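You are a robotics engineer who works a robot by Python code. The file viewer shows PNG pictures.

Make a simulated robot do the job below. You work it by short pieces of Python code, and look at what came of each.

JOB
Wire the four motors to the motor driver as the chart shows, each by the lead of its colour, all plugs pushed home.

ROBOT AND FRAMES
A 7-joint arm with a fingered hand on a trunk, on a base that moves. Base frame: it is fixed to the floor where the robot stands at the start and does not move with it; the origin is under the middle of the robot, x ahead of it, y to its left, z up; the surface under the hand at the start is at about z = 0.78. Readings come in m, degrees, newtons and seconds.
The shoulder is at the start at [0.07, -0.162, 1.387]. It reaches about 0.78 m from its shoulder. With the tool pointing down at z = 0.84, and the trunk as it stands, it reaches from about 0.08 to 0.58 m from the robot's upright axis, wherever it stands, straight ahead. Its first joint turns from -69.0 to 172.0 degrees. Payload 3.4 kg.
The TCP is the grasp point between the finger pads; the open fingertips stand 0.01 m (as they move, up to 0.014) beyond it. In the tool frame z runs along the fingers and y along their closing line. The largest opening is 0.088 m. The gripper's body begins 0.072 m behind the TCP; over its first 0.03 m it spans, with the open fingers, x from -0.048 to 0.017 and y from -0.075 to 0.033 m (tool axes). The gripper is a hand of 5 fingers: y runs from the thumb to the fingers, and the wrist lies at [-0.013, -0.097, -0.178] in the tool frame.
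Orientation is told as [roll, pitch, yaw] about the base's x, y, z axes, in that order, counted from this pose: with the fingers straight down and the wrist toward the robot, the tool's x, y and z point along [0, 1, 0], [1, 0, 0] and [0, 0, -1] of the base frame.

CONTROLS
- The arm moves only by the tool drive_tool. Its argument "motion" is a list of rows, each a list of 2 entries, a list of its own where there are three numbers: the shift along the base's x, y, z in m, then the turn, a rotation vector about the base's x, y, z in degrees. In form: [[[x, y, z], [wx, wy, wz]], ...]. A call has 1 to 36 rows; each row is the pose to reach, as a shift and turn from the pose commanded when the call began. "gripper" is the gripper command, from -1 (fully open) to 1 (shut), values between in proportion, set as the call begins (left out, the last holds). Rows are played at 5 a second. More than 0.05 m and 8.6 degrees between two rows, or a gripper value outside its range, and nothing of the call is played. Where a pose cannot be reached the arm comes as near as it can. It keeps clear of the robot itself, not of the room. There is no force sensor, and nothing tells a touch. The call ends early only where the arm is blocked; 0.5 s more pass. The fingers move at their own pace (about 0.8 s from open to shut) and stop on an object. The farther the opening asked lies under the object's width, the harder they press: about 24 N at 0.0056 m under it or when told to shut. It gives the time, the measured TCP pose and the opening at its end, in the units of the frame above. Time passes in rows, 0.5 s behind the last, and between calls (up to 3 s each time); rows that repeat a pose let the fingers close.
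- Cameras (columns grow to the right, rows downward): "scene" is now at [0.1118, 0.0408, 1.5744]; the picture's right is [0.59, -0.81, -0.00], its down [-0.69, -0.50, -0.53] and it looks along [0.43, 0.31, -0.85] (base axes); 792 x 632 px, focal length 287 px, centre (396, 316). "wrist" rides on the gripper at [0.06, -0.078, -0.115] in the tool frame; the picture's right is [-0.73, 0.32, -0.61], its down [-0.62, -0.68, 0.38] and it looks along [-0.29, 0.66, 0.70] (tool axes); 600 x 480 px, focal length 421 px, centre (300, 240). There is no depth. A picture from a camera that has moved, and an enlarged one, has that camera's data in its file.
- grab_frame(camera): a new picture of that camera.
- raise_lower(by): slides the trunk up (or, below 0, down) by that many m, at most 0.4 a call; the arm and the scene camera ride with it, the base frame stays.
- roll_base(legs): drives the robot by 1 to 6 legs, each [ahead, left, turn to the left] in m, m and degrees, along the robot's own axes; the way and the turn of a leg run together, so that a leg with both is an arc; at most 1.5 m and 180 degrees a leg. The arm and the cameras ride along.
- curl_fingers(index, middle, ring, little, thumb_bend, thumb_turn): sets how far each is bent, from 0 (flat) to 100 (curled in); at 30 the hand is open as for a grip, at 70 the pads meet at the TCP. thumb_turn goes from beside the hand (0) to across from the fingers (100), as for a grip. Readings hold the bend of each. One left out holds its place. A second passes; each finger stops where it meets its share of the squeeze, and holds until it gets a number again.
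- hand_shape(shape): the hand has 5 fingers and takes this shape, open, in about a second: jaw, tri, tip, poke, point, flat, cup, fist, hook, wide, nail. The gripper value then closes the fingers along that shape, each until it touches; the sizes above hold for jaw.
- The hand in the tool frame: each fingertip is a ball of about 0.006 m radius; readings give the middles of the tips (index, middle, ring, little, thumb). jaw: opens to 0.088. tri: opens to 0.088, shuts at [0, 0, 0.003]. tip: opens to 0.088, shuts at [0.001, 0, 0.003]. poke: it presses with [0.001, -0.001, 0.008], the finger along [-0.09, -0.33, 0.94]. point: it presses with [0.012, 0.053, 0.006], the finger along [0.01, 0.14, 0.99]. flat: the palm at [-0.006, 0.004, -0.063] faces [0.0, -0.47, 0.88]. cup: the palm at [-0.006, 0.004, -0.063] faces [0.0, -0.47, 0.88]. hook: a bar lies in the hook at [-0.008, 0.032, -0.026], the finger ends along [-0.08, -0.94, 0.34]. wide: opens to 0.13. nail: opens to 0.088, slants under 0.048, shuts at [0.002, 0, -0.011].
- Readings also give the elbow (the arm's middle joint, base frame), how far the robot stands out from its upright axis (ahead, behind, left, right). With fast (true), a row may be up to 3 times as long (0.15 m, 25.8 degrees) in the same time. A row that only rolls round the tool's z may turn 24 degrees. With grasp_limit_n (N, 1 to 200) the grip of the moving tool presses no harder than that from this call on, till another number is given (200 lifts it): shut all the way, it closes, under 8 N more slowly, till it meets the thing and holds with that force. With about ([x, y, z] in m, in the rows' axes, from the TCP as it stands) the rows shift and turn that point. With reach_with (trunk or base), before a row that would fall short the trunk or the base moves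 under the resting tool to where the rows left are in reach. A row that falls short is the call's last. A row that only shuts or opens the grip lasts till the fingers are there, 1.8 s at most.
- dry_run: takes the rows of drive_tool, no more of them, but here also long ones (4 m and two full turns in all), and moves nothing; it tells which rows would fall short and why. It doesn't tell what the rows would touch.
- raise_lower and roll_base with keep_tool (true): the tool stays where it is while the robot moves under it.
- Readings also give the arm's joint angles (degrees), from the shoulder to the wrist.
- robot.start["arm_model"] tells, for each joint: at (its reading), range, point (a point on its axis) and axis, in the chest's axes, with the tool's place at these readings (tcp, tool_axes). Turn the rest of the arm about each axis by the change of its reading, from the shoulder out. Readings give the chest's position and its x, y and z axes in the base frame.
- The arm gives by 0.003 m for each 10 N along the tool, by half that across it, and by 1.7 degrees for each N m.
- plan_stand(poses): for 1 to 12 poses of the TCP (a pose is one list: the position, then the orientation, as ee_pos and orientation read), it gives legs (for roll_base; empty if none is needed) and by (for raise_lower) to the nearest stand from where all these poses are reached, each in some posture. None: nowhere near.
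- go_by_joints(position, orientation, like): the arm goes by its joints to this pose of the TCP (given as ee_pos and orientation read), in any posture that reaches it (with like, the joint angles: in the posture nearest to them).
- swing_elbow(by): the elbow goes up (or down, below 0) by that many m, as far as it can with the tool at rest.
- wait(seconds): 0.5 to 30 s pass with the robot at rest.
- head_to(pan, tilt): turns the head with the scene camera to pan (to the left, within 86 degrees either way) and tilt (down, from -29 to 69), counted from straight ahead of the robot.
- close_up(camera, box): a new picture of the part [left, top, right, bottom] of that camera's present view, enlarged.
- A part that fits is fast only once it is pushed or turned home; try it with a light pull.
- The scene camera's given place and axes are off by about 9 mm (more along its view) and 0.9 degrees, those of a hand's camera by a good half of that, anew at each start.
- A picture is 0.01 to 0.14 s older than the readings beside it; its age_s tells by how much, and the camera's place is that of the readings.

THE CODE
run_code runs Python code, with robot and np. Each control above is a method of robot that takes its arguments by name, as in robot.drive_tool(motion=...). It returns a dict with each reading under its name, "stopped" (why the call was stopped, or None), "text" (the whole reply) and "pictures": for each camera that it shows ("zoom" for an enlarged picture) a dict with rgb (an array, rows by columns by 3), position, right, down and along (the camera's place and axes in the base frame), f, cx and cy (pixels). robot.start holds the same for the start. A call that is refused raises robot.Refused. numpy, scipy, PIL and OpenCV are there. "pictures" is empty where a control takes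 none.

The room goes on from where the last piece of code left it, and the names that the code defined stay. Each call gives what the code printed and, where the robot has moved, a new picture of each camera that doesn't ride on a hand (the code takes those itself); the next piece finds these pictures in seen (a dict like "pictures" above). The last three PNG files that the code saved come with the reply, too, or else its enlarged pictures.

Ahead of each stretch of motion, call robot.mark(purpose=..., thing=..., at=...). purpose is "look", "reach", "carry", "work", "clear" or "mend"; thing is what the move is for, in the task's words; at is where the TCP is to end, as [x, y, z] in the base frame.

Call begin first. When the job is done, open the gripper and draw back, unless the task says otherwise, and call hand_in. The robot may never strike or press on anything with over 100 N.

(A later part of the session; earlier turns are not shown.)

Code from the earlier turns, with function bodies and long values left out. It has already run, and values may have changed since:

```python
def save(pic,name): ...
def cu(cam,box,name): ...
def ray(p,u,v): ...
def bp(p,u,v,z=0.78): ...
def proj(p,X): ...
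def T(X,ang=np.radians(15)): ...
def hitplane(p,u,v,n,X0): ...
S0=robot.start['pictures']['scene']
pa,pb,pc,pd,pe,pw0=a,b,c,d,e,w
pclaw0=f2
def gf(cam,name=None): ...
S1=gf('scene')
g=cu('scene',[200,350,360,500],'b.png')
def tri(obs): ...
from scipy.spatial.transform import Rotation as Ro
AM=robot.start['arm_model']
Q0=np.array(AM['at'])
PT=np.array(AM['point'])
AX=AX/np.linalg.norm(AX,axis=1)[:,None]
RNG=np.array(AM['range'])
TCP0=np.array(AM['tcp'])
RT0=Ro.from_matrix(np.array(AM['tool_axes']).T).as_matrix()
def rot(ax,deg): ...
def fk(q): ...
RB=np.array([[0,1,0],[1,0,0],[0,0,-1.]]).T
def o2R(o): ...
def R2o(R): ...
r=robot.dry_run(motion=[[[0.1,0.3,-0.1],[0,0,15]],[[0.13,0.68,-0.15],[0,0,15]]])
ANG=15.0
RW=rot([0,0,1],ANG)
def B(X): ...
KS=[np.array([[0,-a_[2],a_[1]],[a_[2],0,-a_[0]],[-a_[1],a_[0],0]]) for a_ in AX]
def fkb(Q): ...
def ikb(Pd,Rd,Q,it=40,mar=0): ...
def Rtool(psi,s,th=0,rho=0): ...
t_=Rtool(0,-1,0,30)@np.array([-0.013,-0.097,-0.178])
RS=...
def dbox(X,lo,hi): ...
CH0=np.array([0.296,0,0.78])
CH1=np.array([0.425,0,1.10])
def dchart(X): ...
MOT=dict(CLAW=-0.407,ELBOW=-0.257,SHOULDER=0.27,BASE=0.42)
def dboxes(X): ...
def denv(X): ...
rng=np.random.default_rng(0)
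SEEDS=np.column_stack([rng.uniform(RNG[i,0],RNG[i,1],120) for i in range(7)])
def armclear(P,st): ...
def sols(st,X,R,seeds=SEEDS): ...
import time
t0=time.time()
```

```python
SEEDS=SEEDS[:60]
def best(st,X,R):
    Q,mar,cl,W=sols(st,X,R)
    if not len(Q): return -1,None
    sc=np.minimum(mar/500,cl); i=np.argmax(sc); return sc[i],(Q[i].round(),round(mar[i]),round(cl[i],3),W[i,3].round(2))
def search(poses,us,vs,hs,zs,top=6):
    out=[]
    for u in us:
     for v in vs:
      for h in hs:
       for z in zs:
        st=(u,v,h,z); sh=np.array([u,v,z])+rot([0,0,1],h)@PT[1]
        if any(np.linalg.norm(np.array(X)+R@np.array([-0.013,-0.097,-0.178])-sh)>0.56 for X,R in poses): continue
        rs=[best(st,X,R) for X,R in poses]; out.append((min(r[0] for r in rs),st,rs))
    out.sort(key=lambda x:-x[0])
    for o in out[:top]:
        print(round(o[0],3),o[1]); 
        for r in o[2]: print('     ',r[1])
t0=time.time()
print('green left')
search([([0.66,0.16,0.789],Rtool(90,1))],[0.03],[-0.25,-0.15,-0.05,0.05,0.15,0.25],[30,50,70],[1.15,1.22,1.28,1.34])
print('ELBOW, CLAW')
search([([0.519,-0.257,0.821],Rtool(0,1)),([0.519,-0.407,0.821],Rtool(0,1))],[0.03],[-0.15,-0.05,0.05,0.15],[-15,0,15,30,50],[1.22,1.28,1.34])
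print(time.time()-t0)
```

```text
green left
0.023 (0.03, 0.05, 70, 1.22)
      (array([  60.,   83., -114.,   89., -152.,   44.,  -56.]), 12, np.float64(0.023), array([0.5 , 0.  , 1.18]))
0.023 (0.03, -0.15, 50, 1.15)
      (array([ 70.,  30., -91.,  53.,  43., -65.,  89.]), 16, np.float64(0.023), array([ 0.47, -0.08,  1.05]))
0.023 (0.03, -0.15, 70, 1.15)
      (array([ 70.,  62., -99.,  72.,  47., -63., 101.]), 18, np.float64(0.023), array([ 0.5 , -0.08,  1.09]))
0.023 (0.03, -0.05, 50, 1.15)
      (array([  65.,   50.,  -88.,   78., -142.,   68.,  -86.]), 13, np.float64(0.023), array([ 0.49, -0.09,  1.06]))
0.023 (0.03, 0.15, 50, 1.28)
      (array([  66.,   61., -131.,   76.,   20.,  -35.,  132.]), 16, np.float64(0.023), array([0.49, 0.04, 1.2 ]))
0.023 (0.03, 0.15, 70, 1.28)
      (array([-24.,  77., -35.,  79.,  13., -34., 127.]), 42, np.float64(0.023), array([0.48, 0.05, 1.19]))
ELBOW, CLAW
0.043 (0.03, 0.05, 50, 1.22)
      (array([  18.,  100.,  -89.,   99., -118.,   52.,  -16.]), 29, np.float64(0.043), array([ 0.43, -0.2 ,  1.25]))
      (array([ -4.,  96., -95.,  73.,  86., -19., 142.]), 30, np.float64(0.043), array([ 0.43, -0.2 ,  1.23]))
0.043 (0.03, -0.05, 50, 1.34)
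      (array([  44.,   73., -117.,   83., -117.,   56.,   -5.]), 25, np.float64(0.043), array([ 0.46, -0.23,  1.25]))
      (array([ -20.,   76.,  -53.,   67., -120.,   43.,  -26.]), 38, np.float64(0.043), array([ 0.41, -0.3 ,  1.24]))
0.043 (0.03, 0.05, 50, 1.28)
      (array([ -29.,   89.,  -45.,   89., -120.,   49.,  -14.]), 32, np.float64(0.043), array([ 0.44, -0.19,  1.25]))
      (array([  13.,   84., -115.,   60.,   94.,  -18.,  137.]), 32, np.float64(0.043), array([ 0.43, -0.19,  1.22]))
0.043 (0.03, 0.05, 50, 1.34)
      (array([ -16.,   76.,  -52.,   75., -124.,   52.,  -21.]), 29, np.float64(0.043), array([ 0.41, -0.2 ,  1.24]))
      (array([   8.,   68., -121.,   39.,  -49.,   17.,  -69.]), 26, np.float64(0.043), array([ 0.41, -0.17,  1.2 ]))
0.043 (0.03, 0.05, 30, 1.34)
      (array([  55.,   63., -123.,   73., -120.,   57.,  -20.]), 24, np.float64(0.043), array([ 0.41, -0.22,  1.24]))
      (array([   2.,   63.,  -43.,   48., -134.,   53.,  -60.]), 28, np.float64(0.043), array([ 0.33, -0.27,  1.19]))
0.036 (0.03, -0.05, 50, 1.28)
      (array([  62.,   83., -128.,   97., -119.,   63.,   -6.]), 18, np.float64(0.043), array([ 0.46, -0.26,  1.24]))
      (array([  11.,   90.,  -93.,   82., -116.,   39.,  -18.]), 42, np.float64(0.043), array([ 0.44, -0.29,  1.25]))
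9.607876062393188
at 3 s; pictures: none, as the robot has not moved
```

```python
from scipy.spatial.transform import Slerp
def interp(poses,dl=0.03,da=6):
    out=[]
    for (X0,R0),(X1,R1) in zip(poses[:-1],poses[1:]):
        X0=np.array(X0,float);X1=np.array(X1,float); rv=Ro.from_matrix(R1@R0.T).as_rotvec()
        n=int(max(1,np.ceil(np.linalg.norm(X1-X0)/dl),np.ceil(np.degrees(np.linalg.norm(rv))/da)))
        for k in range(1,n+1): out.append((X0+(X1-X0)*k/n,Ro.from_rotvec(rv*k/n).as_matrix()@R0))
    return out
def sim(st,q,poses,show=True):
    Rz=rot([0,0,1],st[2]); o=np.array([st[0],st[1],st[3]]); q=np.array(q,float)[None]
    p,R,_,_=fkb(q); cur=(Rz@p[0]+o,Rz@R[0]); worst=(999,9,0)
    for ps in poses:
        cm=9;mm=999;em=0
        for X,R in interp([cur,ps]):
            q,err,P=ikb(Rz.T@(X-o),Rz.T@R,q,it=6); cl,W=armclear(P,st)
            cm=min(cm,cl[0]); mm=min(mm,np.minimum(q[0]-RNG[:,0],RNG[:,1]-q[0]).min()); em=max(em,err[0])
        if show: print('  ',np.array(ps[0]),q[0].round(),'mar',round(mm),'clear',round(cm,3),'err',round(em,4),'elbow',W[0,3].round(2))
        cur=ps; worst=(min(worst[0],mm),min(worst[1],cm),max(worst[2],em))
    return q[0],worst
qn=np.array([-31.1,112.2,1.7,111.6,61.0,-25.2,55.6])
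for A_,B_ in [((-0.12,0.36,45),(0.03,0.10,45)),((-0.13,0.36,55),(0.03,0.08,55))]:
    print(A_,B_)
    q,_=sim(A_+(1.387,),qn,[([0.271,0.507,1.10],Rtool(90,1))])
    q,_=sim(A_+(1.28,),q,[([0.271,0.507,0.79],Rtool(90,1)),([0.26,0.45,0.88],Rtool(80,1)),([0.24,-0.02,0.88],Rtool(0,1))])
    q,_=sim(B_+(1.28,),q,[([0.43,-0.257,0.83],Rtool(0,1)),([0.519,-0.257,0.821],Rtool(0,1)),([0.519,-0.257,0.93],Rtool(0,1)),([0.64,-0.1,0.93],Rtool(70,1)),([0.66,0.16,0.9],Rtool(90,1)),([0.66,0.16,0.79],Rtool(90,1)),([0.66,0.16,0.9],Rtool(90,1)),([0.62,-0.3,0.93],Rtool(30,1)),([0.44,-0.38,0.85],Rtool(0,1)),([0.519,-0.407,0.821],Rtool(0,1))])
```

```text
(-0.12, 0.36, 45) (0.03, 0.1, 45)
   [0.271 0.507 1.1  ] [-66. 147.  35. 138.  51. -81. 161.] mar 0 clear 0.134 err 0.041 elbow [0.33 0.37 1.48]
   [0.271 0.507 0.79 ] [-66. 147.  26. 125.  29. -81. 172.] mar 0 clear 0.116 err 0.3795 elbow [0.33 0.36 1.37]
   [0.26 0.45 0.88] [-66. 147.  26. 136.  37. -81. 172.] mar 0 clear 0.12 err 0.3359 elbow [0.33 0.36 1.37]
   [ 0.24 -0.02  0.88] [  42.  106. -126.  113.   35.  -49.  172.] mar 0 clear 0.106 err 0.2594 elbow [0.22 0.04 1.32]
   [ 0.43  -0.257  0.83 ] [  55.   95. -137.  102.   42.  -49.  172.] mar 0 clear 0.102 err 0.0314 elbow [ 0.4  -0.19  1.27]
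   [ 0.519 -0.257  0.821] [  59.   88. -134.   83.   61.  -45.  159.] mar 0 clear 0.043 err 0.004 elbow [ 0.42 -0.17  1.25]
   [ 0.519 -0.257  0.93 ] [  67.  110. -116.  101.   57.  -68.  143.] mar 13 clear 0.065 err 0.0 elbow [ 0.34 -0.23  1.3 ]
   [ 0.64 -0.1   0.93] [  65.  100. -107.  100.   34.  -45.  104.] mar 14 clear 0.076 err 0.0 elbow [ 0.39 -0.2   1.28]
   [0.66 0.16 0.9 ] [  69.   66. -104.   92.   35.  -56.  100.] mar 25 clear 0.053 err 0.0 elbow [ 0.48 -0.06  1.22]
   [0.66 0.16 0.79] [  56.   53. -105.   71.   27.  -43.  110.] mar 28 clear 0.019 err 0.0 elbow [ 0.47 -0.01  1.16]
   [0.66 0.16 0.9 ] [  70.   66. -104.   92.   35.  -56.  100.] mar 25 clear 0.03 err 0.0 elbow [ 0.48 -0.06  1.22]
   [ 0.62 -0.3   0.93] [  61.  103. -114.   77.   58.  -40.  110.] mar 22 clear 0.05 err 0.0 elbow [ 0.38 -0.21  1.29]
   [ 0.44 -0.38  0.85] [  57.   98. -147.   81.   51.  -26.  166.] mar 0 clear 0.099 err 0.0315 elbow [ 0.38 -0.21  1.28]
   [ 0.519 -0.407  0.821] [  23.   78. -132.   46.  131.  -16.  103.] mar 0 clear 0.043 err 0.0037 elbow [ 0.41 -0.16  1.19]
(-0.13, 0.36, 55) (0.03, 0.08, 55)
   [0.271 0.507 1.1  ] [-65. 137.  26. 142.  46. -81. 162.] mar 0 clear 0.145 err 0.0148 elbow [0.33 0.4  1.46]
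   [0.271 0.507 0.79 ] [-66. 147.  21. 126.  28. -81. 172.] mar 0 clear 0.167 err 0.3555 elbow [0.32 0.44 1.36]
   [0.26 0.45 0.88] [-66. 143.  20. 138.  33. -81. 172.] mar 0 clear 0.166 err 0.3161 elbow [0.32 0.42 1.36]
   [ 0.24 -0.02  0.88] [  67.  121. -147.  108.   36.  -48.  170.] mar 0 clear 0.1 err 0.2524 elbow [0.18 0.05 1.32]
   [ 0.43  -0.257  0.83 ] [  77.  109. -147.  104.   40.  -51.  172.] mar 0 clear 0.077 err 0.1256 elbow [ 0.39 -0.2   1.28]
   [ 0.519 -0.257  0.821] [  59.   91. -147.   83.   64.  -35.  168.] mar 0 clear 0.043 err 0.0925 elbow [ 0.45 -0.13  1.25]
   [ 0.519 -0.257  0.93 ] [  61.  117. -121.  101.   60.  -60.  148.] mar 5 clear 0.065 err 0.0 elbow [ 0.37 -0.21  1.33]
   [ 0.64 -0.1   0.93] [  57.  108. -109.  102.   31.  -40.  115.] mar 22 clear 0.076 err 0.0 elbow [ 0.41 -0.18  1.31]
   [0.66 0.16 0.9 ] [  63.   77. -100.   95.   34.  -56.  104.] mar 25 clear 0.058 err 0.0 elbow [ 0.49 -0.05  1.23]
   [0.66 0.16 0.79] [  51.   62. -103.   74.   26.  -43.  117.] mar 29 clear 0.024 err 0.0 elbow [ 0.49 -0.    1.17]
   [0.66 0.16 0.9 ] [  64.   77. -101.   95.   34.  -55.  104.] mar 26 clear 0.042 err 0.0 elbow [ 0.49 -0.05  1.23]
   [ 0.62 -0.3   0.93] [  52.  109. -122.   77.   62.  -30.  120.] mar 25 clear 0.056 err 0.0 elbow [ 0.41 -0.18  1.32]
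   [ 0.44 -0.38  0.85] [  63.  106. -147.   85.   44.  -22.  172.] mar 0 clear 0.078 err 0.181 elbow [ 0.41 -0.19  1.29]
   [ 0.519 -0.407  0.821] [  24.   74. -147.   55.   68.    9.  172.] mar 0 clear 0.006 err 0.2219 elbow [ 0.45 -0.11  1.18]
at 3 s; pictures: none, as the robot has not moved
```

```python
MID=RNG.mean(1); HALF=(RNG[:,1]-RNG[:,0])/2
def nullstep(q,gain=3.0,n=3):
    for _ in range(n):
        p,R,P,A=fkb(q); J=np.concatenate([np.cross(A,p[:,None]-P),0.2*A],2).transpose(0,2,1)[0]
        nv=np.linalg.svd(J)[2][-1]; x=(q[0]-MID)/HALF; g_=-(x**5)/HALF*100
        q=q+np.clip(gain*(g_@nv),-1.5,1.5)*nv
    return q
def sim(st,q,poses,show=True,gain=3.0):
    Rz=rot([0,0,1],st[2]); o=np.array([st[0],st[1],st[3]]); q=np.array(q,float)[None]
    p,R,_,_=fkb(q); cur=(Rz@p[0]+o,Rz@R[0]); worst=(999,9,0)
    for ps in poses:
        cm=9;mm=999;em=0
        for X,R in interp([cur,ps]):
            if gain: q=nullstep(q,gain)
            q,err,P=ikb(Rz.T@(X-o),Rz.T@R,q,it=6); cl,W=armclear(P,st)
            cm=min(cm,cl[0]); mm=min(mm,np.minimum(q[0]-RNG[:,0],RNG[:,1]-q[0]).min()); em=max(em,err[0])
        if show: print('  ',np.array(ps[0]),q[0].round(),'mar',round(mm),'clear',round(cm,3),'err',round(em,4),'elbow',W[0,3].round(2))
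        cur=ps; worst=(min(worst[0],mm),min(worst[1],cm),max(worst[2],em))
    return q[0],worst
for A_,C_,B_,C2 in [((-0.14,0.33,15),(0.02,0.03,-10),(0.03,0.08,55),(0.02,-0.08,-10)),((-0.16,0.30,25),(0.02,0.05,0),(0.03,0.12,50),(0.02,-0.05,0))]:
    print(A_,C_,B_,C2)
    q,_=sim(A_+(1.387,),qn,[([0.271,0.507,1.03],Rtool(90,1))])
    q,_=sim(A_+(1.28,),q,[([0.271,0.507,0.79],Rtool(90,1)),([0.26,0.45,0.88],Rtool(80,1)),([0.25,0.15,0.88],Rtool(25,1))])
    q,_=sim(C_+(1.28,),q,[([0.43,-0.257,0.83],Rtool(0,1)),([0.519,-0.257,0.821],Rtool(0,1)),([0.519,-0.257,0.93],Rtool(0,1)),([0.5,-0.35,0.97],Rtool(35,1))])
    q,_=sim(B_+(1.28,),q,[([0.66,0.16,0.9],Rtool(90,1)),([0.66,0.16,0.79],Rtool(90,1)),([0.66,0.1,0.95],Rtool(90,1))])
    q,_=sim(C2+(1.28,),q,[([0.44,-0.38,0.85],Rtool(0,1)),([0.519,-0.407,0.821],Rtool(0,1))])
```

```text
(-0.14, 0.33, 15) (0.02, 0.03, -10) (0.03, 0.08, 55) (0.02, -0.08, -10)
   [0.271 0.507 1.03 ] [-66. 147.  50. 123.  44. -81. 153.] mar 0 clear 0.149 err 0.4044 elbow [0.25 0.12 1.48]
   [0.271 0.507 0.79 ] [-66. 147.  39. 122.  27. -81. 170.] mar 0 clear 0.086 err 0.5708 elbow [0.25 0.11 1.37]
   [0.26 0.45 0.88] [-66. 147.  43. 126.  40. -81. 168.] mar 0 clear 0.091 err 0.529 elbow [0.25 0.11 1.37]
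   [0.25 0.15 0.88] [-66. 142.  25. 129.  50. -81. 172.] mar 0 clear 0.11 err 0.3772 elbow [0.25 0.09 1.36]
   [ 0.43  -0.257  0.83 ] [-66. 147.  30. 103.  65. -67. 172.] mar 0 clear 0.159 err 0.2963 elbow [ 0.28 -0.34  1.37]
   [ 0.519 -0.257  0.821] [-66. 147.  31.  85.  74. -61. 163.] mar 0 clear 0.211 err 0.3792 elbow [ 0.28 -0.34  1.37]
   [ 0.519 -0.257  0.93 ] [-66. 147.  37.  88.  81. -70. 152.] mar 0 clear 0.239 err 0.3401 elbow [ 0.28 -0.33  1.37]
   [ 0.5  -0.35  0.97] [-66. 146.  23.  98.  57. -48. 129.] mar 0 clear 0.207 err 0.198 elbow [ 0.28 -0.34  1.36]
   [0.66 0.16 0.9 ] [-66. 123.   8.  95.  33. -38. 139.] mar 0 clear 0.042 err 0.0531 elbow [0.51 0.04 1.33]
   [0.66 0.16 0.79] [-66. 130.   8.  88.  17. -36. 165.] mar 0 clear 0.098 err 0.3111 elbow [0.5  0.07 1.34]
   [0.66 0.1  0.95] [-47. 122. -16. 104.  27. -33. 142.] mar 0 clear 0.081 err 0.2487 elbow [0.49 0.   1.37]
   [ 0.44 -0.38  0.85] [-66. 147.  28. 100.  68. -64. 172.] mar 0 clear 0.207 err 0.2706 elbow [ 0.28 -0.45  1.37]
   [ 0.519 -0.407  0.821] [-66. 147.  28.  82.  75. -57. 158.] mar 0 clear 0.222 err 0.3638 elbow [ 0.28 -0.45  1.37]
(-0.16, 0.3, 25) (0.02, 0.05, 0) (0.03, 0.12, 50) (0.02, -0.05, 0)
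   [0.271 0.507 1.03 ] [-66. 147.  48. 116.  48. -77. 150.] mar 0 clear 0.141 err 0.3483 elbow [0.26 0.16 1.48]
   [0.271 0.507 0.79 ] [-66. 147.  38. 115.  32. -79. 168.] mar 0 clear 0.078 err 0.534 elbow [0.27 0.15 1.37]
   [0.26 0.45 0.88] [-66. 147.  41. 121.  45. -80. 166.] mar 0 clear 0.085 err 0.4921 elbow [0.27 0.16 1.37]
   [0.25 0.15 0.88] [-66. 134.  24. 128.  51. -81. 172.] mar 0 clear 0.111 err 0.3382 elbow [0.26 0.08 1.35]
   [ 0.43  -0.257  0.83 ] [-66. 147.  20. 104.  64. -61. 172.] mar 0 clear 0.103 err 0.2385 elbow [ 0.34 -0.27  1.36]
   [ 0.519 -0.257  0.821] [-66. 147.  21.  84.  78. -54. 162.] mar 0 clear 0.148 err 0.3063 elbow [ 0.34 -0.27  1.36]
   [ 0.519 -0.257  0.93 ] [-66. 147.  24.  89.  84. -63. 152.] mar 0 clear 0.171 err 0.2609 elbow [ 0.34 -0.27  1.37]
   [ 0.5  -0.35  0.97] [-61. 133.  11. 102.  52. -46. 131.] mar 0 clear 0.161 err 0.0953 elbow [ 0.29 -0.33  1.36]
   [0.66 0.16 0.9 ] [-66. 123.  10.  96.  31. -38. 137.] mar 0 clear 0.079 err 0.0602 elbow [0.5  0.04 1.33]
   [0.66 0.16 0.79] [-66. 130.   9.  89.  13. -37. 164.] mar 0 clear 0.1 err 0.3132 elbow [0.5  0.07 1.34]
   [0.66 0.1  0.95] [-49. 123. -15. 104.  24. -31. 143.] mar 0 clear 0.082 err 0.2509 elbow [0.49 0.01 1.37]
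   [ 0.44 -0.38  0.85] [-66. 147.  15. 101.  67. -55. 172.] mar 0 clear 0.176 err 0.1976 elbow [ 0.34 -0.37  1.36]
   [ 0.519 -0.407  0.821] [-66. 147.  16.  81.  79. -48. 157.] mar 0 clear 0.182 err 0.2976 elbow [ 0.34 -0.37  1.36]
at 3 s; pictures: none, as the robot has not moved
```

```python
def rows_from(cur,poses,dl=0.045,da=8):
    X0,R0=cur
    return [[(X-X0).round(5).tolist(),np.degrees(Ro.from_matrix(R@R0.T).as_rotvec()).round(4).tolist()] for X,R in interp([cur]+list(poses),dl,da)]
cur=(np.array([0.4596,-0.3708,1.1462]),o2R([0.1,0.1,0]))
def rel(st,X,R,zc=1.3875):
    Rz=rot([0,0,1],st[2]); return (Rz.T@(np.array(X)-np.array([st[0],st[1],st[3]]))+np.array([0,0,zc]),Rz.T@R)
for A_ in [(-0.14,0.33,15),(-0.16,0.30,25),(-0.15,0.45,15),(-0.15,0.45,0)]:
    ps=[rel(A_+(1.387,),[0.271,0.507,1.03],Rtool(90,1)),rel(A_+(1.28,),[0.271,0.507,0.79],Rtool(90,1)),rel(A_+(1.28,),[0.25,0.15,0.88],Rtool(25,1))]
    rows=rows_from(cur,ps); print(A_,len(rows),robot.dry_run(motion=rows[:36])['would fall short'])
    for X,R in [([0.271,0.507,0.79],Rtool(90,1)),([0.25,0.15,0.88],Rtool(25,1))]:
        Q,mar,cl,W=sols(A_+(1.28,),X,R)
        for i in np.argsort(W[:,3,2]):
            if Q[i,5]<0 and abs(Q[i,4])<120: print('    ',Q[i].round(),W[i,3].round(2))
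        print()
    if A_[0]==-0.16: break
```

```text
(-0.14, 0.33, 15) 23 row 6, 7, 8, 9, 10, 11, 12, 13, 14, 15, 16, 17, 18, 19, 20, 21, 22, 23 (row 6: joint 1, 2 at its end (1 is at the shoulder); short by 0.025 m and 1.0 degrees; the last pose is in reach with the trunk moved by -0.1 m; with reach_with the robot looks for a place from which the rows are in reach)
     [ 11.  -9. -40.  78. -31. -72.  60.] [0.03 0.28 0.99]
     [ 10.  -9. -39.  78. -32. -72.  60.] [0.02 0.28 0.99]
     [  9. -10. -37.  78. -33. -71.  58.] [0.02 0.28 0.99]
     [  9. -11. -37.  78. -33. -70.  58.] [0.02 0.28 0.99]
     [  9. -11. -36.  78. -34. -70.  57.] [0.01 0.29 0.99]
     [  7. -13. -33.  78. -36. -68.  55.] [0.01 0.29 0.99]
     [  7. -13. -33.  78. -36. -68.  55.] [0.01 0.29 0.99]
     [ 17.  -3. -52.  78. -22. -77.  70.] [0.06 0.26 0.99]
     [  5. -17. -27.  78. -40. -65.  50.] [-0.01  0.31  0.99]
     [  4. -19. -25.  78. -42. -64.  48.] [-0.01  0.31  0.99]
     [ 19.  -1. -56.  78. -20. -78.  73.] [0.07 0.25 0.99]
     [  4. -19. -24.  78. -42. -63.  48.] [-0.02  0.32  0.99]
     [  2. -23. -19.  78. -45. -60.  44.] [-0.03  0.33  1.  ]
     [  2. -23. -19.  78. -45. -60.  44.] [-0.03  0.33  1.  ]
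     [  2. -23. -19.  78. -45. -60.  44.] [-0.03  0.33  1.  ]
     [  2. -23. -19.  78. -45. -60.  44.] [-0.03  0.33  1.  ]
     [  2. -23. -19.  78. -45. -60.  44.] [-0.03  0.33  1.  ]
     [  2. -23. -19.  78. -45. -60.  44.] [-0.03  0.33  1.  ]
     [  2. -23. -19.  78. -45. -60.  44.] [-0.03  0.33  1.  ]
     [  2. -23. -19.  78. -45. -60.  44.] [-0.03  0.33  1.  ]
     [  2. -23. -19.  78. -45. -60.  44.] [-0.03  0.33  1.  ]
     [  2. -23. -19.  78. -45. -60.  44.] [-0.03  0.33  1.  ]
     [  2. -23. -19.  78. -45. -60.  44.] [-0.03  0.33  1.  ]
     [  2. -23. -19.  78. -45. -60.  44.] [-0.03  0.33  1.  ]
     [ 26.   3. -66.  78. -12. -80.  82.] [0.11 0.24 1.01]
     [ 28.   3. -69.  78. -10. -81.  84.] [0.11 0.24 1.01]
     [ 28.   3. -69.  78. -10. -81.  84.] [0.11 0.24 1.01]
     [ 28.   3. -69.  78. -10. -81.  84.] [0.11 0.24 1.01]
     [  53.    4. -108.   78.   18.  -78.  114.] [0.2  0.26 1.09]
     [  56.    3. -112.   78.   21.  -77.  118.] [0.21 0.27 1.1 ]
     [  63.   -1. -124.   78.   29.  -73.  127.] [0.22 0.29 1.13]
     [  64.   -1. -125.   78.   30.  -73.  127.] [0.22 0.29 1.13]
     [  72.   -8. -139.   78.   40.  -66.  138.] [0.22 0.33 1.17]
     [  73.   -9. -141.   78.   41.  -64.  140.] [0.22 0.33 1.17]

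Traceback (most recent call last):
  File "code12", line 13, in <module>
    for i in np.argsort(W[:,3,2]):
                        ~^^^^^^^
TypeError: 'NoneType' object is not subscriptable
at 3 s; pictures: scene
```

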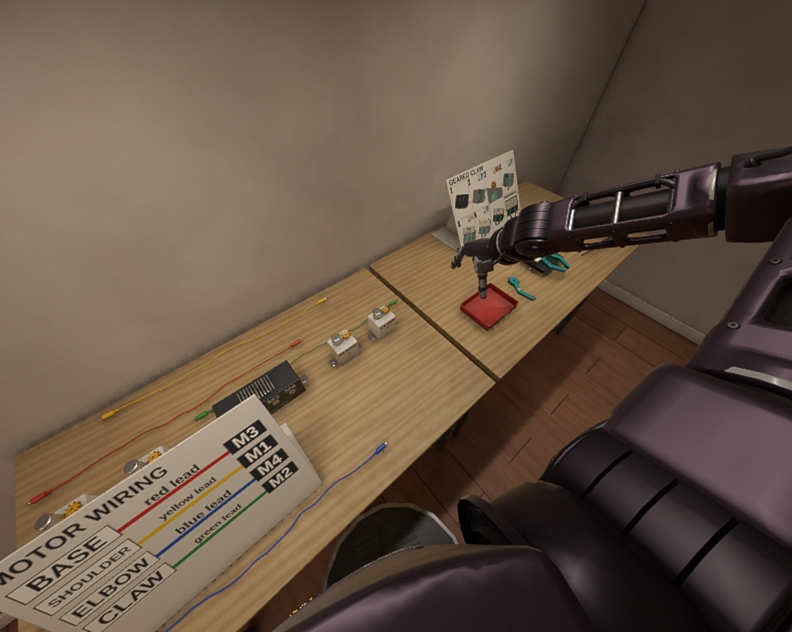

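```python
SU=np.column_stack([rng.uniform(-30,80,24),rng.uniform(0,85,24),rng.uniform(-120,40,24),rng.uniform(40,110,24),rng.uniform(-70,70,24),rng.uniform(-70,-20,24),rng.uniform(-120,120,24)])
xs=[0.15,0.25,0.35,0.45,0.52]; ys=[0.3,0.2,0.1,0,-0.1,-0.2,-0.3,-0.4]
WO=np.array([-0.013,-0.097,-0.178])
for dz in [0.15,0.28]:
  for yaw in [-120,-90,-45,0,45,90]:
    R=rot([0,0,1],yaw)@RB
    G=np.array([[x,y,-dz] for x in xs for y in ys])+PT[1]-R@WO
    Pd=np.repeat(G,len(SU),0); Q,err,P=ikb(Pd,R,np.tile(SU,(len(G),1)))
    mar=np.where((err<1e-3)&(Q[:,5]<0),np.minimum(Q-RNG[:,0],RNG[:,1]-Q).min(1),-1).reshape(len(xs),len(ys),-1).max(2)
    print('dz',dz,'yaw',yaw,'cols y',ys); print(mar.round().astype(int))
```

```text
dz 0.15 yaw -120 cols y [0.3, 0.2, 0.1, 0, -0.1, -0.2, -0.3, -0.4]
[[ 0  7  0 -1  0  6 16 37]
 [ 0  0  5  0  5  0  0  7]
 [ 0  0  0 -1 -1  0  0  7]
 [-1 -1 -1  0  0  0  4 -1]
 [-1 -1 -1 -1 -1 -1 -1 -1]]
dz 0.15 yaw -90 cols y [0.3, 0.2, 0.1, 0, -0.1, -0.2, -0.3, -0.4]
[[ 0  0  0 -1  0 10 30 42]
 [ 0  0  2 -1 -1  0 10 24]
 [ 0 -1 -1  0  0  0  6 21]
 [-1  0  0  0  4  7 16 -1]
 [-1 -1 -1  3  8 -1 -1 -1]]
dz 0.15 yaw -45 cols y [0.3, 0.2, 0.1, 0, -0.1, -0.2, -0.3, -0.4]
[[-1  2 -1 -1 -1 13 32 46]
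 [ 0  0  0 -1 -1 18 36 50]
 [ 0  0  0 -1  2 17 32 40]
 [-1 -1  1  4 11 22 32 -1]
 [-1 -1  8 12 21 -1 -1 -1]]
dz 0.15 yaw 0 cols y [0.3, 0.2, 0.1, 0, -0.1, -0.2, -0.3, -0.4]
[[ 0  0 -1 -1  0 13 32 31]
 [ 0  0 -1  5 17 28 46 49]
 [ 1  0  4 14 28 42 51 41]
 [ 6 15 17 24 33 42 33 -1]
 [-1 -1 29 33 39 -1 -1 -1]]
dz 0.15 yaw 45 cols y [0.3, 0.2, 0.1, 0, -0.1, -0.2, -0.3, -0.4]
[[-1 -1  0 -1  0 13 27 19]
 [10  9 16 13 17 28 41 28]
 [19 22 27 35 39 48 38 21]
 [ 6 29 35 44 47 39 23 -1]
 [-1 -1 32 42 40 -1 -1 -1]]
dz 0.15 yaw 90 cols y [0.3, 0.2, 0.1, 0, -0.1, -0.2, -0.3, -0.4]
[[16 13  0 -1  0 13 31 17]
 [21 27 17 13 17 28 25  6]
 [19 35 39 35 38 26 17 -1]
 [ 6 29 39 31 28 20  3 -1]
 [-1 -1 27 21 15 -1 -1 -1]]
dz 0.28 yaw -120 cols y [0.3, 0.2, 0.1, 0, -0.1, -0.2, -0.3, -0.4]
[[ 1  4  4  0  2  7 18 34]
 [ 3  6  4  0  0  9 18 25]
 [ 0  4  5 -1  1 14 21 -1]
 [-1 -1 -1  0 11 14 -1 -1]
 [-1 -1 -1 -1 -1 -1 -1 -1]]
dz 0.28 yaw -90 cols y [0.3, 0.2, 0.1, 0, -0.1, -0.2, -0.3, -0.4]
[[ 0  0 -1  1  5 10 28 49]
 [ 2  1  1  0  5 12 24 42]
 [-1 -1  0  2  6 17 29 -1]
 [-1 -1  0  7 12 26 -1 -1]
 [-1 -1 -1 -1 -1 -1 -1 -1]]
dz 0.28 yaw -45 cols y [0.3, 0.2, 0.1, 0, -0.1, -0.2, -0.3, -0.4]
[[-1  3  9 14 15 27 46 58]
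 [ 0  2  7  9 14 29 49 43]
 [-1  3  7 11 17 33 49 -1]
 [-1 13 14 19 28 26 -1 -1]
 [-1 -1 -1 -1 -1 -1 -1 -1]]
dz 0.28 yaw 0 cols y [0.3, 0.2, 0.1, 0, -0.1, -0.2, -0.3, -0.4]
[[ 7 14 18 19 23 34 40 42]
 [ 8 11 14 20 37 48 66 43]
 [12 16 21 30 44 59 49 -1]
 [-1 15 35 43 49 27 -1 -1]
 [-1 -1 -1 -1 -1 -1 -1 -1]]
dz 0.28 yaw 45 cols y [0.3, 0.2, 0.1, 0, -0.1, -0.2, -0.3, -0.4]
[[15 17 21 19 23 34 30 30]
 [19 27 33 34 37 48 45 27]
 [12 32 46 53 54 54 37 -1]
 [-1 15 35 49 49 27 -1 -1]
 [-1 -1 -1 -1 -1 -1 -1 -1]]
dz 0.28 yaw 90 cols y [0.3, 0.2, 0.1, 0, -0.1, -0.2, -0.3, -0.4]
[[21 34 23 19 23 34 28 19]
 [20 38 37 34 37 44 29 10]
 [12 32 43 42 44 33 17 -1]
 [-1 15 35 37 30 14 -1 -1]
 [-1 -1 -1 -1 -1 -1 -1 -1]]
at 3 s; pictures: none, as the robot has not moved
```

```python
def armclear_b(P,ST):
    c_,s_=np.cos(np.radians(ST[:,2])),np.sin(np.radians(ST[:,2]))
    W=np.stack([c_[:,None]*P[...,0]-s_[:,None]*P[...,1]+ST[:,0,None],s_[:,None]*P[...,0]+c_[:,None]*P[...,1]+ST[:,1,None],P[...,2]+ST[:,3,None]],-1)
    s=np.linspace(0,1,8)[None,:,None]
    up=W[:,1,None]*(1-s)+W[:,3,None]*s; fo=W[:,3,None]*(1-s)+W[:,5,None]*s
    return np.minimum(denv(up).min(1)-0.055,denv(fo).min(1)-0.048),W
def relb(ST,X,R):
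    Rz=Ro.from_euler('z',ST[:,2:3],degrees=True).as_matrix()
    return np.einsum('nji,nj->ni',Rz,np.array(X)-ST[:,[0,1,3]]),Rz.transpose(0,2,1)@R
def simb(ST,Q,poses):
    mm=np.full(len(Q),999.);cm=np.full(len(Q),9.);em=np.zeros(len(Q)); keep=[Q]
    for p0,p1 in zip(poses[:-1],poses[1:]):
        for X,R in interp([p0,p1],0.04,8):
            Pd,Rd=relb(ST,X,R); Q,err,P=ikb(Pd,Rd,Q,it=4); cl,W=armclear_b(P,ST)
            mm=np.minimum(mm,np.minimum(Q-RNG[:,0],RNG[:,1]-Q).min(1)); cm=np.minimum(cm,cl); em=np.maximum(em,err)
        keep.append(Q)
    return np.array(keep),mm,cm,em
def searchpath(stands,poses,seeds=None,top=5,ns=30):
    stands=[s for s in stands if all(np.linalg.norm(np.array(X)+R@WO-(np.array([s[0],s[1],s[3]])+rot([0,0,1],s[2])@PT[1]))<0.562 for X,R in poses)]
    if not stands: print('none'); return
    if seeds is None: seeds=np.vstack([SU[:ns//2],SEEDS[:ns-ns//2]])
    ST=np.repeat(np.array(stands,float),len(seeds),0); Q=np.tile(seeds,(len(stands),1))
    Pd,Rd=relb(ST,*poses[0]); Q,err,P=ikb(Pd,Rd,Q,mar=6); ok=err<1e-3; ST=ST[ok];Q=Q[ok]
    K,mm,cm,em=simb(ST,Q,poses); sc=np.where(em<2e-3,np.minimum(mm/500,cm),-1)
    seen_=set(); res=[]
    for i in np.argsort(-sc):
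        k=tuple(ST[i])
        if k in seen_: continue
        seen_.add(k); res.append((k,K[:,i]))
        print(ST[i],'mar',round(mm[i]),'clear',round(cm[i],3),'err',round(em[i],4)); print(K[:,i].round().astype(int)[[0,1,-2,-1]].tolist())
        if len(res)>=top: break
    return res
import itertools
t0=time.time()
P1=[([0.66,0.16,0.92],Rtool(90,1)),([0.66,0.16,0.79],Rtool(90,1)),([0.66,0.16,0.93],Rtool(90,1)),([0.63,-0.31,0.93],Rtool(40,1)),([0.44,-0.38,0.85],Rtool(0,1)),([0.519,-0.407,0.821],Rtool(0,1))]
res=searchpath(list(itertools.product([0.03],[-0.05,0.02,0.08,0.14,0.2],[20,30,40,50,60],[1.18,1.23,1.28,1.33])),P1,top=8)
print(time.time()-t0)
```

```text
[ 0.03 -0.05 60.    1.23] mar 2 clear 0.005 err 0.0
[[62, 68, -80, 91, 41, -74, 94], [51, 57, -84, 72, 33, -58, 102], [63, 122, -139, 111, 45, -53, 168], [68, 110, -145, 88, 62, -42, 154]]
[ 0.03  0.14 40.    1.23] mar 1 clear 0.034 err 0.0
[[107, 64, -141, 101, 44, -52, 103], [81, 52, -138, 82, 30, -40, 122], [119, 139, -124, 82, 31, -72, 94], [140, 124, -140, 48, 34, -61, 86]]
[ 0.03  0.08 40.    1.23] mar 0 clear 0.029 err 0.0
[[103, 53, -138, 96, 49, -54, 107], [81, 43, -136, 77, 37, -43, 120], [118, 140, -128, 96, 29, -81, 105], [133, 127, -140, 68, 32, -71, 99]]
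[ 0.03  0.08 50.    1.28] mar 0 clear 0.043 err 0.0
[[98, 65, -141, 96, 39, -51, 114], [72, 50, -137, 72, 30, -37, 132], [110, 142, -137, 83, 34, -64, 114], [130, 130, -147, 50, 40, -55, 101]]
[ 0.03  0.02 50.    1.28] mar 0 clear 0.036 err 0.0006
[[97, 54, -141, 90, -134, 51, -64], [72, 41, -138, 64, -140, 37, -53], [110, 142, -139, 96, -150, 74, -57], [126, 131, -147, 68, -145, 65, -67]]
[ 0.03  0.02 50.    1.18] mar 3 clear -0.002 err 0.0
[[80, 68, -94, 99, 47, -75, 91], [66, 60, -99, 85, 36, -60, 102], [84, 139, -124, 110, 45, -73, 130], [92, 125, -129, 86, 52, -67, 122]]
[ 0.03  0.08 20.    1.18] mar 1 clear -0.003 err 0.0
[[77, 33, -86, 84, 44, -75, 77], [65, 27, -90, 69, 34, -60, 81], [60, 100, -98, 104, 51, -73, 132], [60, 86, -98, 78, 57, -67, 121]]
[ 0.03  0.02 50.    1.23] mar 6 clear -0.004 err 0.0
[[63, 66, -80, 95, 39, -73, 90], [51, 55, -84, 76, 30, -57, 99], [58, 116, -133, 104, 47, -47, 160], [60, 101, -139, 78, 68, -36, 144]]
1.3356585502624512
at 3 s; pictures: none, as the robot has not moved
```

```python
def nullb(Q,gain=3.0):
    p,R,P,A=fkb(Q); J=np.concatenate([np.cross(A,p[:,None]-P),0.2*A],2).transpose(0,2,1)
    nv=np.linalg.svd(J)[2][:,-1]; x=(Q-MID)/HALF; g_=-(x**7)/HALF*100
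    return Q+np.clip(gain*(g_*nv).sum(1),-3,3)[:,None]*nv
GAIN=4
def simb(ST,Q,poses):
    mm=np.full(len(Q),999.);cm=np.full(len(Q),9.);em=np.zeros(len(Q)); keep=[Q]
    for p0,p1 in zip(poses[:-1],poses[1:]):
        for X,R in interp([p0,p1],0.04,8):
            if GAIN: Q=nullb(Q,GAIN)
            Pd,Rd=relb(ST,X,R); Q,err,P=ikb(Pd,Rd,Q,it=4); cl,W=armclear_b(P,ST)
            mm=np.minimum(mm,np.minimum(Q-RNG[:,0],RNG[:,1]-Q).min(1)); cm=np.minimum(cm,cl); em=np.maximum(em,err)
        keep.append(Q)
    return np.array(keep),mm,cm,em
for GAIN in [4,0]:
  for rho in [0,-20]:
    print('gain',GAIN,'rho',rho)
    P1=[([0.66,0.16,0.92],Rtool(90,1)),([0.66,0.16,0.79],Rtool(90,1)),([0.66,0.16,0.93],Rtool(90,1,0,rho/2)),([0.63,-0.31,0.93],Rtool(40,1,0,rho)),([0.44,-0.38,0.85],Rtool(0,1,0,rho)),([0.519,-0.407,0.821],Rtool(0,1,0,rho))]
    res=searchpath(list(itertools.product([0.03],[-0.05,0.02,0.08,0.14,0.2],[20,30,40,50,60],[1.18,1.23,1.28,1.33,1.38])),P1,top=3)
GAIN=0
print('pick only'); res=searchpath(list(itertools.product([0.03],[-0.05,0.02,0.08,0.14,0.2],[30,40,50,60,70],[1.18,1.23,1.28,1.33])),P1[:2],top=6)
print('insert only'); res=searchpath(list(itertools.product([0.03],[-0.05,0.02,0.08,0.14,0.2],[-15,0,15,30,45],[1.23,1.28,1.33])),[([0.44,-0.38,0.85],Rtool(0,1)),([0.519,-0.407,0.821],Rtool(0,1))],top=6)
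```

```text
gain 4 rho 0
[ 0.03  0.14 40.    1.18] mar 5 clear 0.009 err 0.0
[[116, 67, -141, 104, 51, -57, 95], [90, 58, -137, 91, 35, -45, 113], [110, 138, -117, 88, 37, -76, 95], [123, 122, -131, 59, 43, -66, 90]]
[ 0.03  0.02 50.    1.23] mar 5 clear 0.032 err 0.0
[[105, 58, -140, 95, 50, -56, 110], [80, 48, -135, 76, 40, -44, 122], [101, 142, -131, 104, 36, -76, 124], [111, 128, -139, 78, 43, -68, 118]]
[ 0.03  0.14 50.    1.23] mar 4 clear 0.031 err 0.0
[[111, 83, -141, 105, 41, -56, 96], [81, 66, -139, 87, 25, -40, 126], [105, 143, -126, 76, 41, -61, 99], [127, 126, -137, 38, 48, -52, 84]]
gain 4 rho -20
[ 0.03 -0.05 50.    1.23] mar 5 clear 0.016 err 0.0
[[98, 47, -132, 85, 56, -58, 107], [77, 38, -130, 64, 50, -46, 114], [96, 142, -128, 107, 56, -67, 119], [105, 128, -134, 83, 65, -62, 110]]
[ 0.03  0.02 40.    1.23] mar 5 clear 0.014 err 0.0
[[98, 44, -132, 88, 53, -56, 106], [77, 36, -129, 69, 44, -45, 113], [98, 131, -128, 97, 61, -64, 110], [112, 116, -142, 70, 71, -58, 99]]
[ 0.03  0.08 50.    1.23] mar 3 clear 0.038 err 0.0
[[108, 70, -141, 101, 44, -56, 105], [80, 58, -136, 83, 32, -43, 124], [103, 144, -121, 78, 65, -63, 86], [122, 127, -131, 41, 71, -59, 69]]
gain 0 rho 0
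[ 0.03 -0.05 60.    1.23] mar 2 clear 0.005 err 0.0
[[62, 68, -80, 91, 41, -74, 94], [51, 57, -84, 72, 33, -58, 102], [63, 122, -139, 111, 45, -53, 168], [68, 110, -145, 88, 62, -42, 154]]
[ 0.03  0.14 40.    1.23] mar 1 clear 0.034 err 0.0
[[107, 64, -141, 101, 44, -52, 103], [81, 52, -138, 82, 30, -40, 122], [119, 139, -124, 82, 31, -72, 94], [140, 124, -140, 48, 34, -61, 86]]
[ 0.03  0.08 40.    1.23] mar 0 clear 0.029 err 0.0
[[103, 53, -138, 96, 49, -54, 107], [81, 43, -136, 77, 37, -43, 120], [118, 140, -128, 96, 29, -81, 105], [133, 127, -140, 68, 32, -71, 99]]
gain 0 rho -20
[ 0.03  0.02 40.    1.23] mar 5 clear 0.017 err 0.0
[[98, 44, -132, 88, 53, -56, 106], [78, 35, -131, 69, 45, -45, 115], [112, 139, -125, 97, 53, -76, 101], [127, 125, -137, 70, 57, -70, 93]]
[ 0.03 -0.05 50.    1.28] mar 2 clear 0.015 err 0.0
[[91, 44, -133, 79, 53, -53, 112], [69, 31, -132, 50, 53, -38, 114], [104, 140, -138, 100, 52, -62, 120], [118, 128, -145, 74, 61, -58, 108]]
[ 0.03  0.08 40.    1.23] mar 1 clear 0.029 err 0.0
[[103, 53, -138, 96, 49, -54, 107], [81, 43, -136, 77, 37, -43, 120], [118, 140, -119, 83, 52, -76, 85], [137, 124, -133, 51, 55, -68, 74]]
pick only
[ 0.03  0.14 70.    1.23] mar 34 clear 0.048 err 0.0
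[[7, 113, -69, 108, 27, -33, 132], [8, 90, -74, 90, 14, -35, 138], [7, 113, -69, 108, 27, -33, 132], [8, 90, -74, 90, 14, -35, 138]]
[ 0.03  0.14 70.    1.28] mar 30 clear 0.047 err 0.0
[[20, 103, -80, 102, 24, -36, 129], [17, 81, -86, 79, 10, -33, 142], [20, 103, -80, 102, 24, -36, 129], [17, 81, -86, 79, 10, -33, 142]]
[ 0.03  0.08 70.    1.28] mar 36 clear 0.047 err 0.0
[[45, 97, -91, 101, 33, -48, 114], [36, 77, -99, 78, 20, -37, 134], [45, 97, -91, 101, 33, -48, 114], [36, 77, -99, 78, 20, -37, 134]]
[ 0.03  0.08 70.    1.23] mar 32 clear 0.045 err 0.0
[[50, 103, -88, 107, 40, -52, 105], [43, 85, -101, 88, 24, -41, 127], [50, 103, -88, 107, 40, -52, 105], [43, 85, -101, 88, 24, -41, 127]]
[ 0.03  0.02 70.    1.28] mar 29 clear 0.041 err 0.0
[[48, 89, -87, 97, 37, -55, 109], [38, 71, -93, 74, 28, -42, 123], [48, 89, -87, 97, 37, -55, 109], [38, 71, -93, 74, 28, -42, 123]]
[ 0.03  0.14 70.    1.18] mar 32 clear 0.04 err 0.0
[[12, 120, -69, 112, 38, -31, 122], [16, 98, -79, 98, 20, -36, 134], [12, 120, -69, 112, 38, -31, 122], [16, 98, -79, 98, 20, -36, 134]]
insert only
[ 0.03  0.02 45.    1.23] mar 38 clear 0.074 err 0.0
[[20, 107, -105, 105, -133, 41, -8], [19, 97, -99, 80, -111, 36, -33], [20, 107, -105, 105, -133, 41, -8], [19, 97, -99, 80, -111, 36, -33]]
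[ 0.03  0.14 30.    1.23] mar 37 clear 0.074 err 0.0
[[-5, 102, -73, 85, 60, -33, 146], [2, 84, -60, 53, 74, -43, 110], [-5, 102, -73, 85, 60, -33, 146], [2, 84, -60, 53, 74, -43, 110]]
[ 0.03  0.14 30.    1.28] mar 34 clear 0.074 err 0.0
[[25, 92, -100, 77, 57, -36, 144], [26, 73, -96, 36, 90, -35, 104], [25, 92, -100, 77, 57, -36, 144], [26, 73, -96, 36, 90, -35, 104]]
[ 0.03  0.08 30.    1.28] mar 34 clear 0.074 err 0.0
[[5, 93, -75, 90, -130, 47, -26], [12, 79, -69, 59, -118, 47, -54], [5, 93, -75, 90, -130, 47, -26], [12, 79, -69, 59, -118, 47, -54]]
[ 0.03  0.08 30.    1.23] mar 30 clear 0.074 err 0.0
[[34, 102, -97, 98, 51, -52, 147], [36, 88, -94, 70, 64, -49, 128], [34, 102, -97, 98, 51, -52, 147], [36, 88, -94, 70, 64, -49, 128]]
[ 0.03  0.14 15.    1.28] mar 27 clear 0.074 err 0.0
[[38, 83, -89, 78, 49, -55, 130], [42, 62, -86, 35, 62, -49, 103], [38, 83, -89, 78, 49, -55, 130], [42, 62, -86, 35, 62, -49, 103]]
at 3 s; pictures: none, as the robot has not moved
```

```python
LOG=[]; STATE={}
def upd(r):
    STATE.update(r); return r
def pose(): return np.array(STATE['ee_pos']),o2R(STATE['orientation'])
def snap(name=None,box=None,cam='wrist'):
    r=robot.grab_frame(camera=cam) if box is None else robot.close_up(camera=cam,box=[int(x) for x in box])
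    p=list(r['pictures'].values())[0]; p['cam']=cam; p['tcp'],p['R']=pose(); p['tips']=np.array(STATE['fingertips']); p['base']=list(STATE['robot x, y, heading'])
    if name: save(p,name)
    LOG.append(p); return p
upd(r if 'ee_pos' in r else {})
STATE.update({'ee_pos':[0.4596,-0.3708,1.1462],'orientation':[0.1,0.1,0.0],'fingertips':[[0.0072,0.0489,0.0009],[-0.0067,0.05,0.0026],[-0.0212,-0.0058,-0.0463],[-0.0302,-0.0077,-0.0528],[-0.0008,-0.05,0.0007]],'robot x, y, heading':[0.0004,0,-0.3]})
w0=snap(); wt0=snap('a.png',[290,170,415,270]); wt1=snap('b.png',[190,380,315,480])
X,R=pose(); print(R.T@(w0['position']-X),R.T@w0['right'],R.T@w0['down'],R.T@w0['along'])
print('green left', T(bp(pa,507,213,0.787)),T(bp(pa,490,208,0.787)),T(bp(g,64,278,0.787)),T(bp(g,30,297,0.787)))
Bst=(0.03,0.10,68)
cur=pose()
ps=[rel(Bst+(1.3875,),[0.655,0.16,1.10],Rtool(90,1))]; print(ps[0][0],R2o(ps[0][1]))
rows=rows_from(cur,ps); print(len(rows),robot.dry_run(motion=rows)['would fall short'])
ps.append(rel(Bst+(1.28,),[0.655,0.16,0.79],Rtool(90,1)))
rows=rows_from(cur,ps); print(len(rows),robot.dry_run(motion=rows)['would fall short'])
q,_=sim(Bst+(1.3875,),qn,[([0.655,0.16,1.10],Rtool(90,1))],gain=0)
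q,_=sim(Bst+(1.28,),q,[([0.655,0.16,0.79],Rtool(90,1)),([0.67,0.10,0.97],Rtool(80,1))],gain=0)
q,_=sim((0.03,0.11,30,1.28),q,[([0.54,-0.33,0.93],Rtool(30,1)),([0.43,-0.39,0.85],Rtool(0,1)),([0.519,-0.407,0.821],Rtool(0,1))],gain=0)
```

```text
[ 0.0612 -0.0789 -0.1151] [-0.7251  0.3222 -0.6085] [-0.6243 -0.6807  0.3833] [-0.2907  0.6578  0.6947]
green left [0.6534 0.1599 0.787 ] [0.6531 0.1799 0.787 ] [0.6659 0.1702 0.787 ] [0.6674 0.1911 0.787 ]
[ 0.2898 -0.557   1.1   ] [  0.   0. -68.]
Traceback (most recent call last):
  File "code16", line 19, in <module>
    rows=rows_from(cur,ps); print(len(rows),robot.dry_run(motion=rows)['would fall short'])
                                            ~~~~~~~~~~~~~~~~~~~~~~~~~~^^^^^^^^^^^^^^^^^^^^
KeyError: 'would fall short'
at 3 s; pictures: scene, a.png, b.png
```

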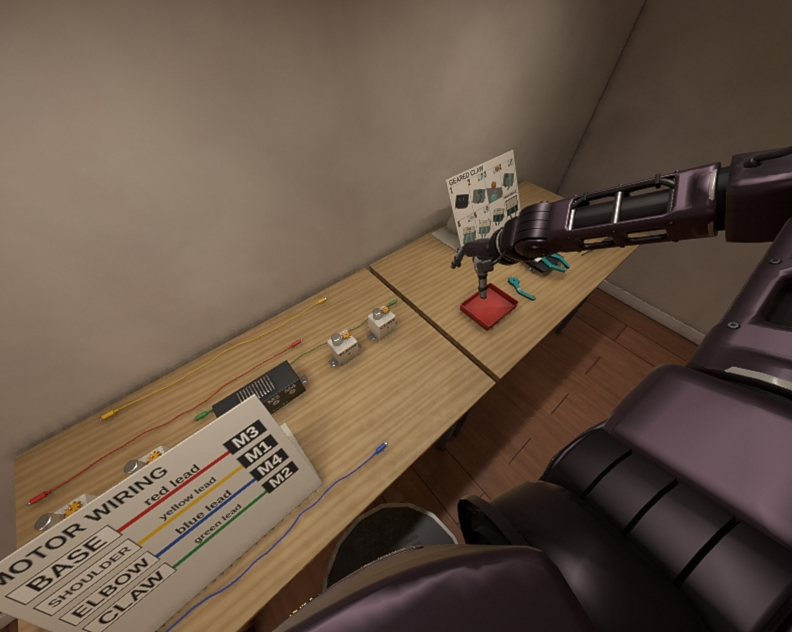

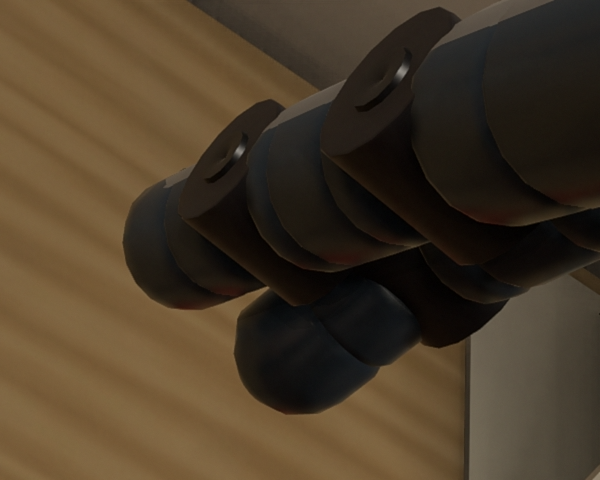

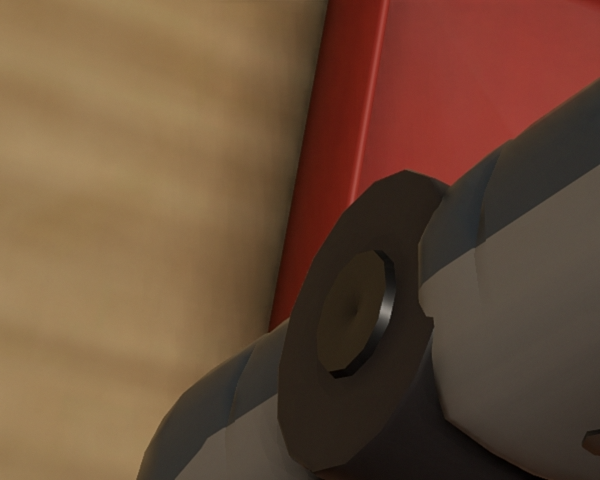

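```python
def dry(rows):
    r=robot.dry_run(motion=rows); return r['text'].split('\n')[0]
ps=[rel(Bst+(1.3875,),[0.657,0.163,1.10],Rtool(90,1))]
rows=rows_from(cur,ps); print(len(rows),dry(rows))
ps.append(rel(Bst+(1.28,),[0.657,0.163,0.79],Rtool(90,1)))
rows=rows_from(cur,ps); print(len(rows),dry(rows))
q,_=sim(Bst+(1.3875,),qn,[([0.655,0.16,1.10],Rtool(90,1))],gain=0)
q,_=sim(Bst+(1.28,),q,[([0.655,0.16,0.79],Rtool(90,1)),([0.67,0.10,0.97],Rtool(80,1))],gain=0)
q,_=sim((0.03,0.11,30,1.28),q,[([0.54,-0.33,0.93],Rtool(30,1)),([0.43,-0.39,0.85],Rtool(0,1)),([0.519,-0.407,0.821],Rtool(0,1))],gain=0)
```

```text
9 every row is in reach
14 every row is in reach
   [0.655 0.16  1.1  ] [ 10. 111. -58. 110.  41. -43. 117.] mar 27 clear 0.157 err 0.0 elbow [ 0.48 -0.01  1.48]
   [0.655 0.16  0.79 ] [  7.  76. -62.  80.  18. -40. 123.] mar 36 clear 0.024 err 0.0 elbow [0.49 0.02 1.19]
   [0.67 0.1  0.97] [  5. 111. -64. 105.  38. -38. 129.] mar 36 clear 0.044 err 0.0 elbow [ 0.48 -0.    1.37]
   [ 0.54 -0.33  0.93] [  2. 103. -63.  91.  46. -38. 127.] mar 38 clear 0.14 err 0.0 elbow [ 0.33 -0.25  1.32]
   [ 0.43 -0.39  0.85] [ -1.  94. -76.  83.  52. -38. 153.] mar 19 clear 0.121 err 0.0 elbow [ 0.33 -0.26  1.27]
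   [ 0.519 -0.407  0.821] [ 10.  77. -66.  49.  67. -44. 116.] mar 28 clear 0.043 err 0.0 elbow [ 0.34 -0.23  1.19]
at 3 s; pictures: scene
```

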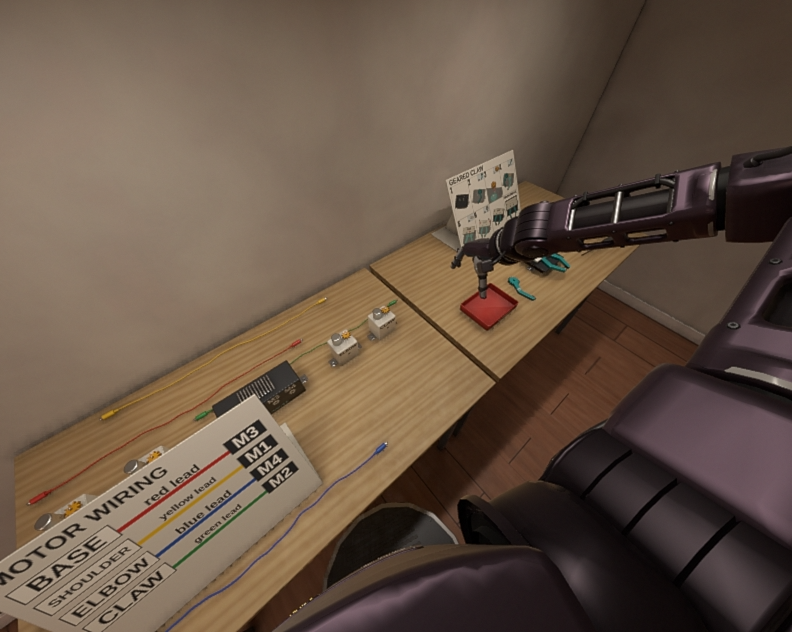

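```python
CMD={'X':cur[0].copy(),'R':cur[1].copy()}
def brief(r):
    print('t',r.get('time_s'),'stopped',r['stopped'],'tcp(T)',T(r['ee_pos']),'ori',r['orientation'],'w',r['gripper_width'],'q',r['joint angles'])
    print('   elbow(T)',T(r['elbow']),'base',r['robot x, y, heading'],'chest z',r['chest position'][2],'bend',r['bend'])
    extra=[l for l in r['text'].split('\n') if l.split(':')[0] not in r or l.startswith('stopped')]
    if extra: print('   ',extra)
def drive(poses,dl=0.045,da=8,check=True,**kw):
    rows=rows_from((CMD['X'],CMD['R']),poses,dl,da)
    if check:
        s=dry(rows)
        if not s.startswith('every'): print('NOT MOVED',s); return None
    r=upd(robot.drive_tool(motion=rows,**kw)); brief(r)
    if r['stopped'] is None and 'short' not in r['text']: CMD['X'],CMD['R']=np.array(poses[-1][0],float),poses[-1][1]
    else: CMD['X'],CMD['R']=pose()
    return r
def resync(): CMD['X'],CMD['R']=pose()
robot.mark(purpose='reach',thing='green lead, left plug',at=B([0.657,0.163,0.79]).tolist())
r=drive(ps[:1],gripper=0.2)
w1=snap('a.png')
r=upd(robot.roll_base(legs=[[0.003,0.104,0],[0,0,83.3]])); brief(r); resync()
w2=snap('b.png'); print(r['fingertips'])
```

```text
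t 4.9 stopped None tcp(T) [ 0.1375 -0.6136  1.1009] ori [-0.1, -0.3, -67.9] w 0.0343 q [10.4, 110.7, -57.3, 112.0, 40.0, -45.1, 117.0]
   elbow(T) [-0.0535 -0.4624  1.4756] base [0.0004, 0.0, -0.3] chest z 1.387 bend [54.0, 54.0, 95.0, 96.0, 55.0, 100.0]
t 9.5 stopped None tcp(T) [0.6554 0.1652 1.1008] ori [0.0, -0.1, 15.2] w 0.0343 q [10.4, 110.7, -57.2, 112.0, 40.3, -45.0, 116.9]
   elbow(T) [ 0.4813 -0.0033  1.4717] base [0.0027, 0.1037, 83.2] chest z 1.3873 bend [54.0, 54.0, 95.0, 96.0, 55.0, 100.0]
[[0.0082, 0.0233, 0.0034], [-0.0057, 0.0234, 0.0031], [-0.0212, -0.0058, -0.0463], [-0.0307, -0.0068, -0.0517], [0.0001, -0.0233, 0.0019]]
at 9 s; pictures: scene, a.png, b.png
```

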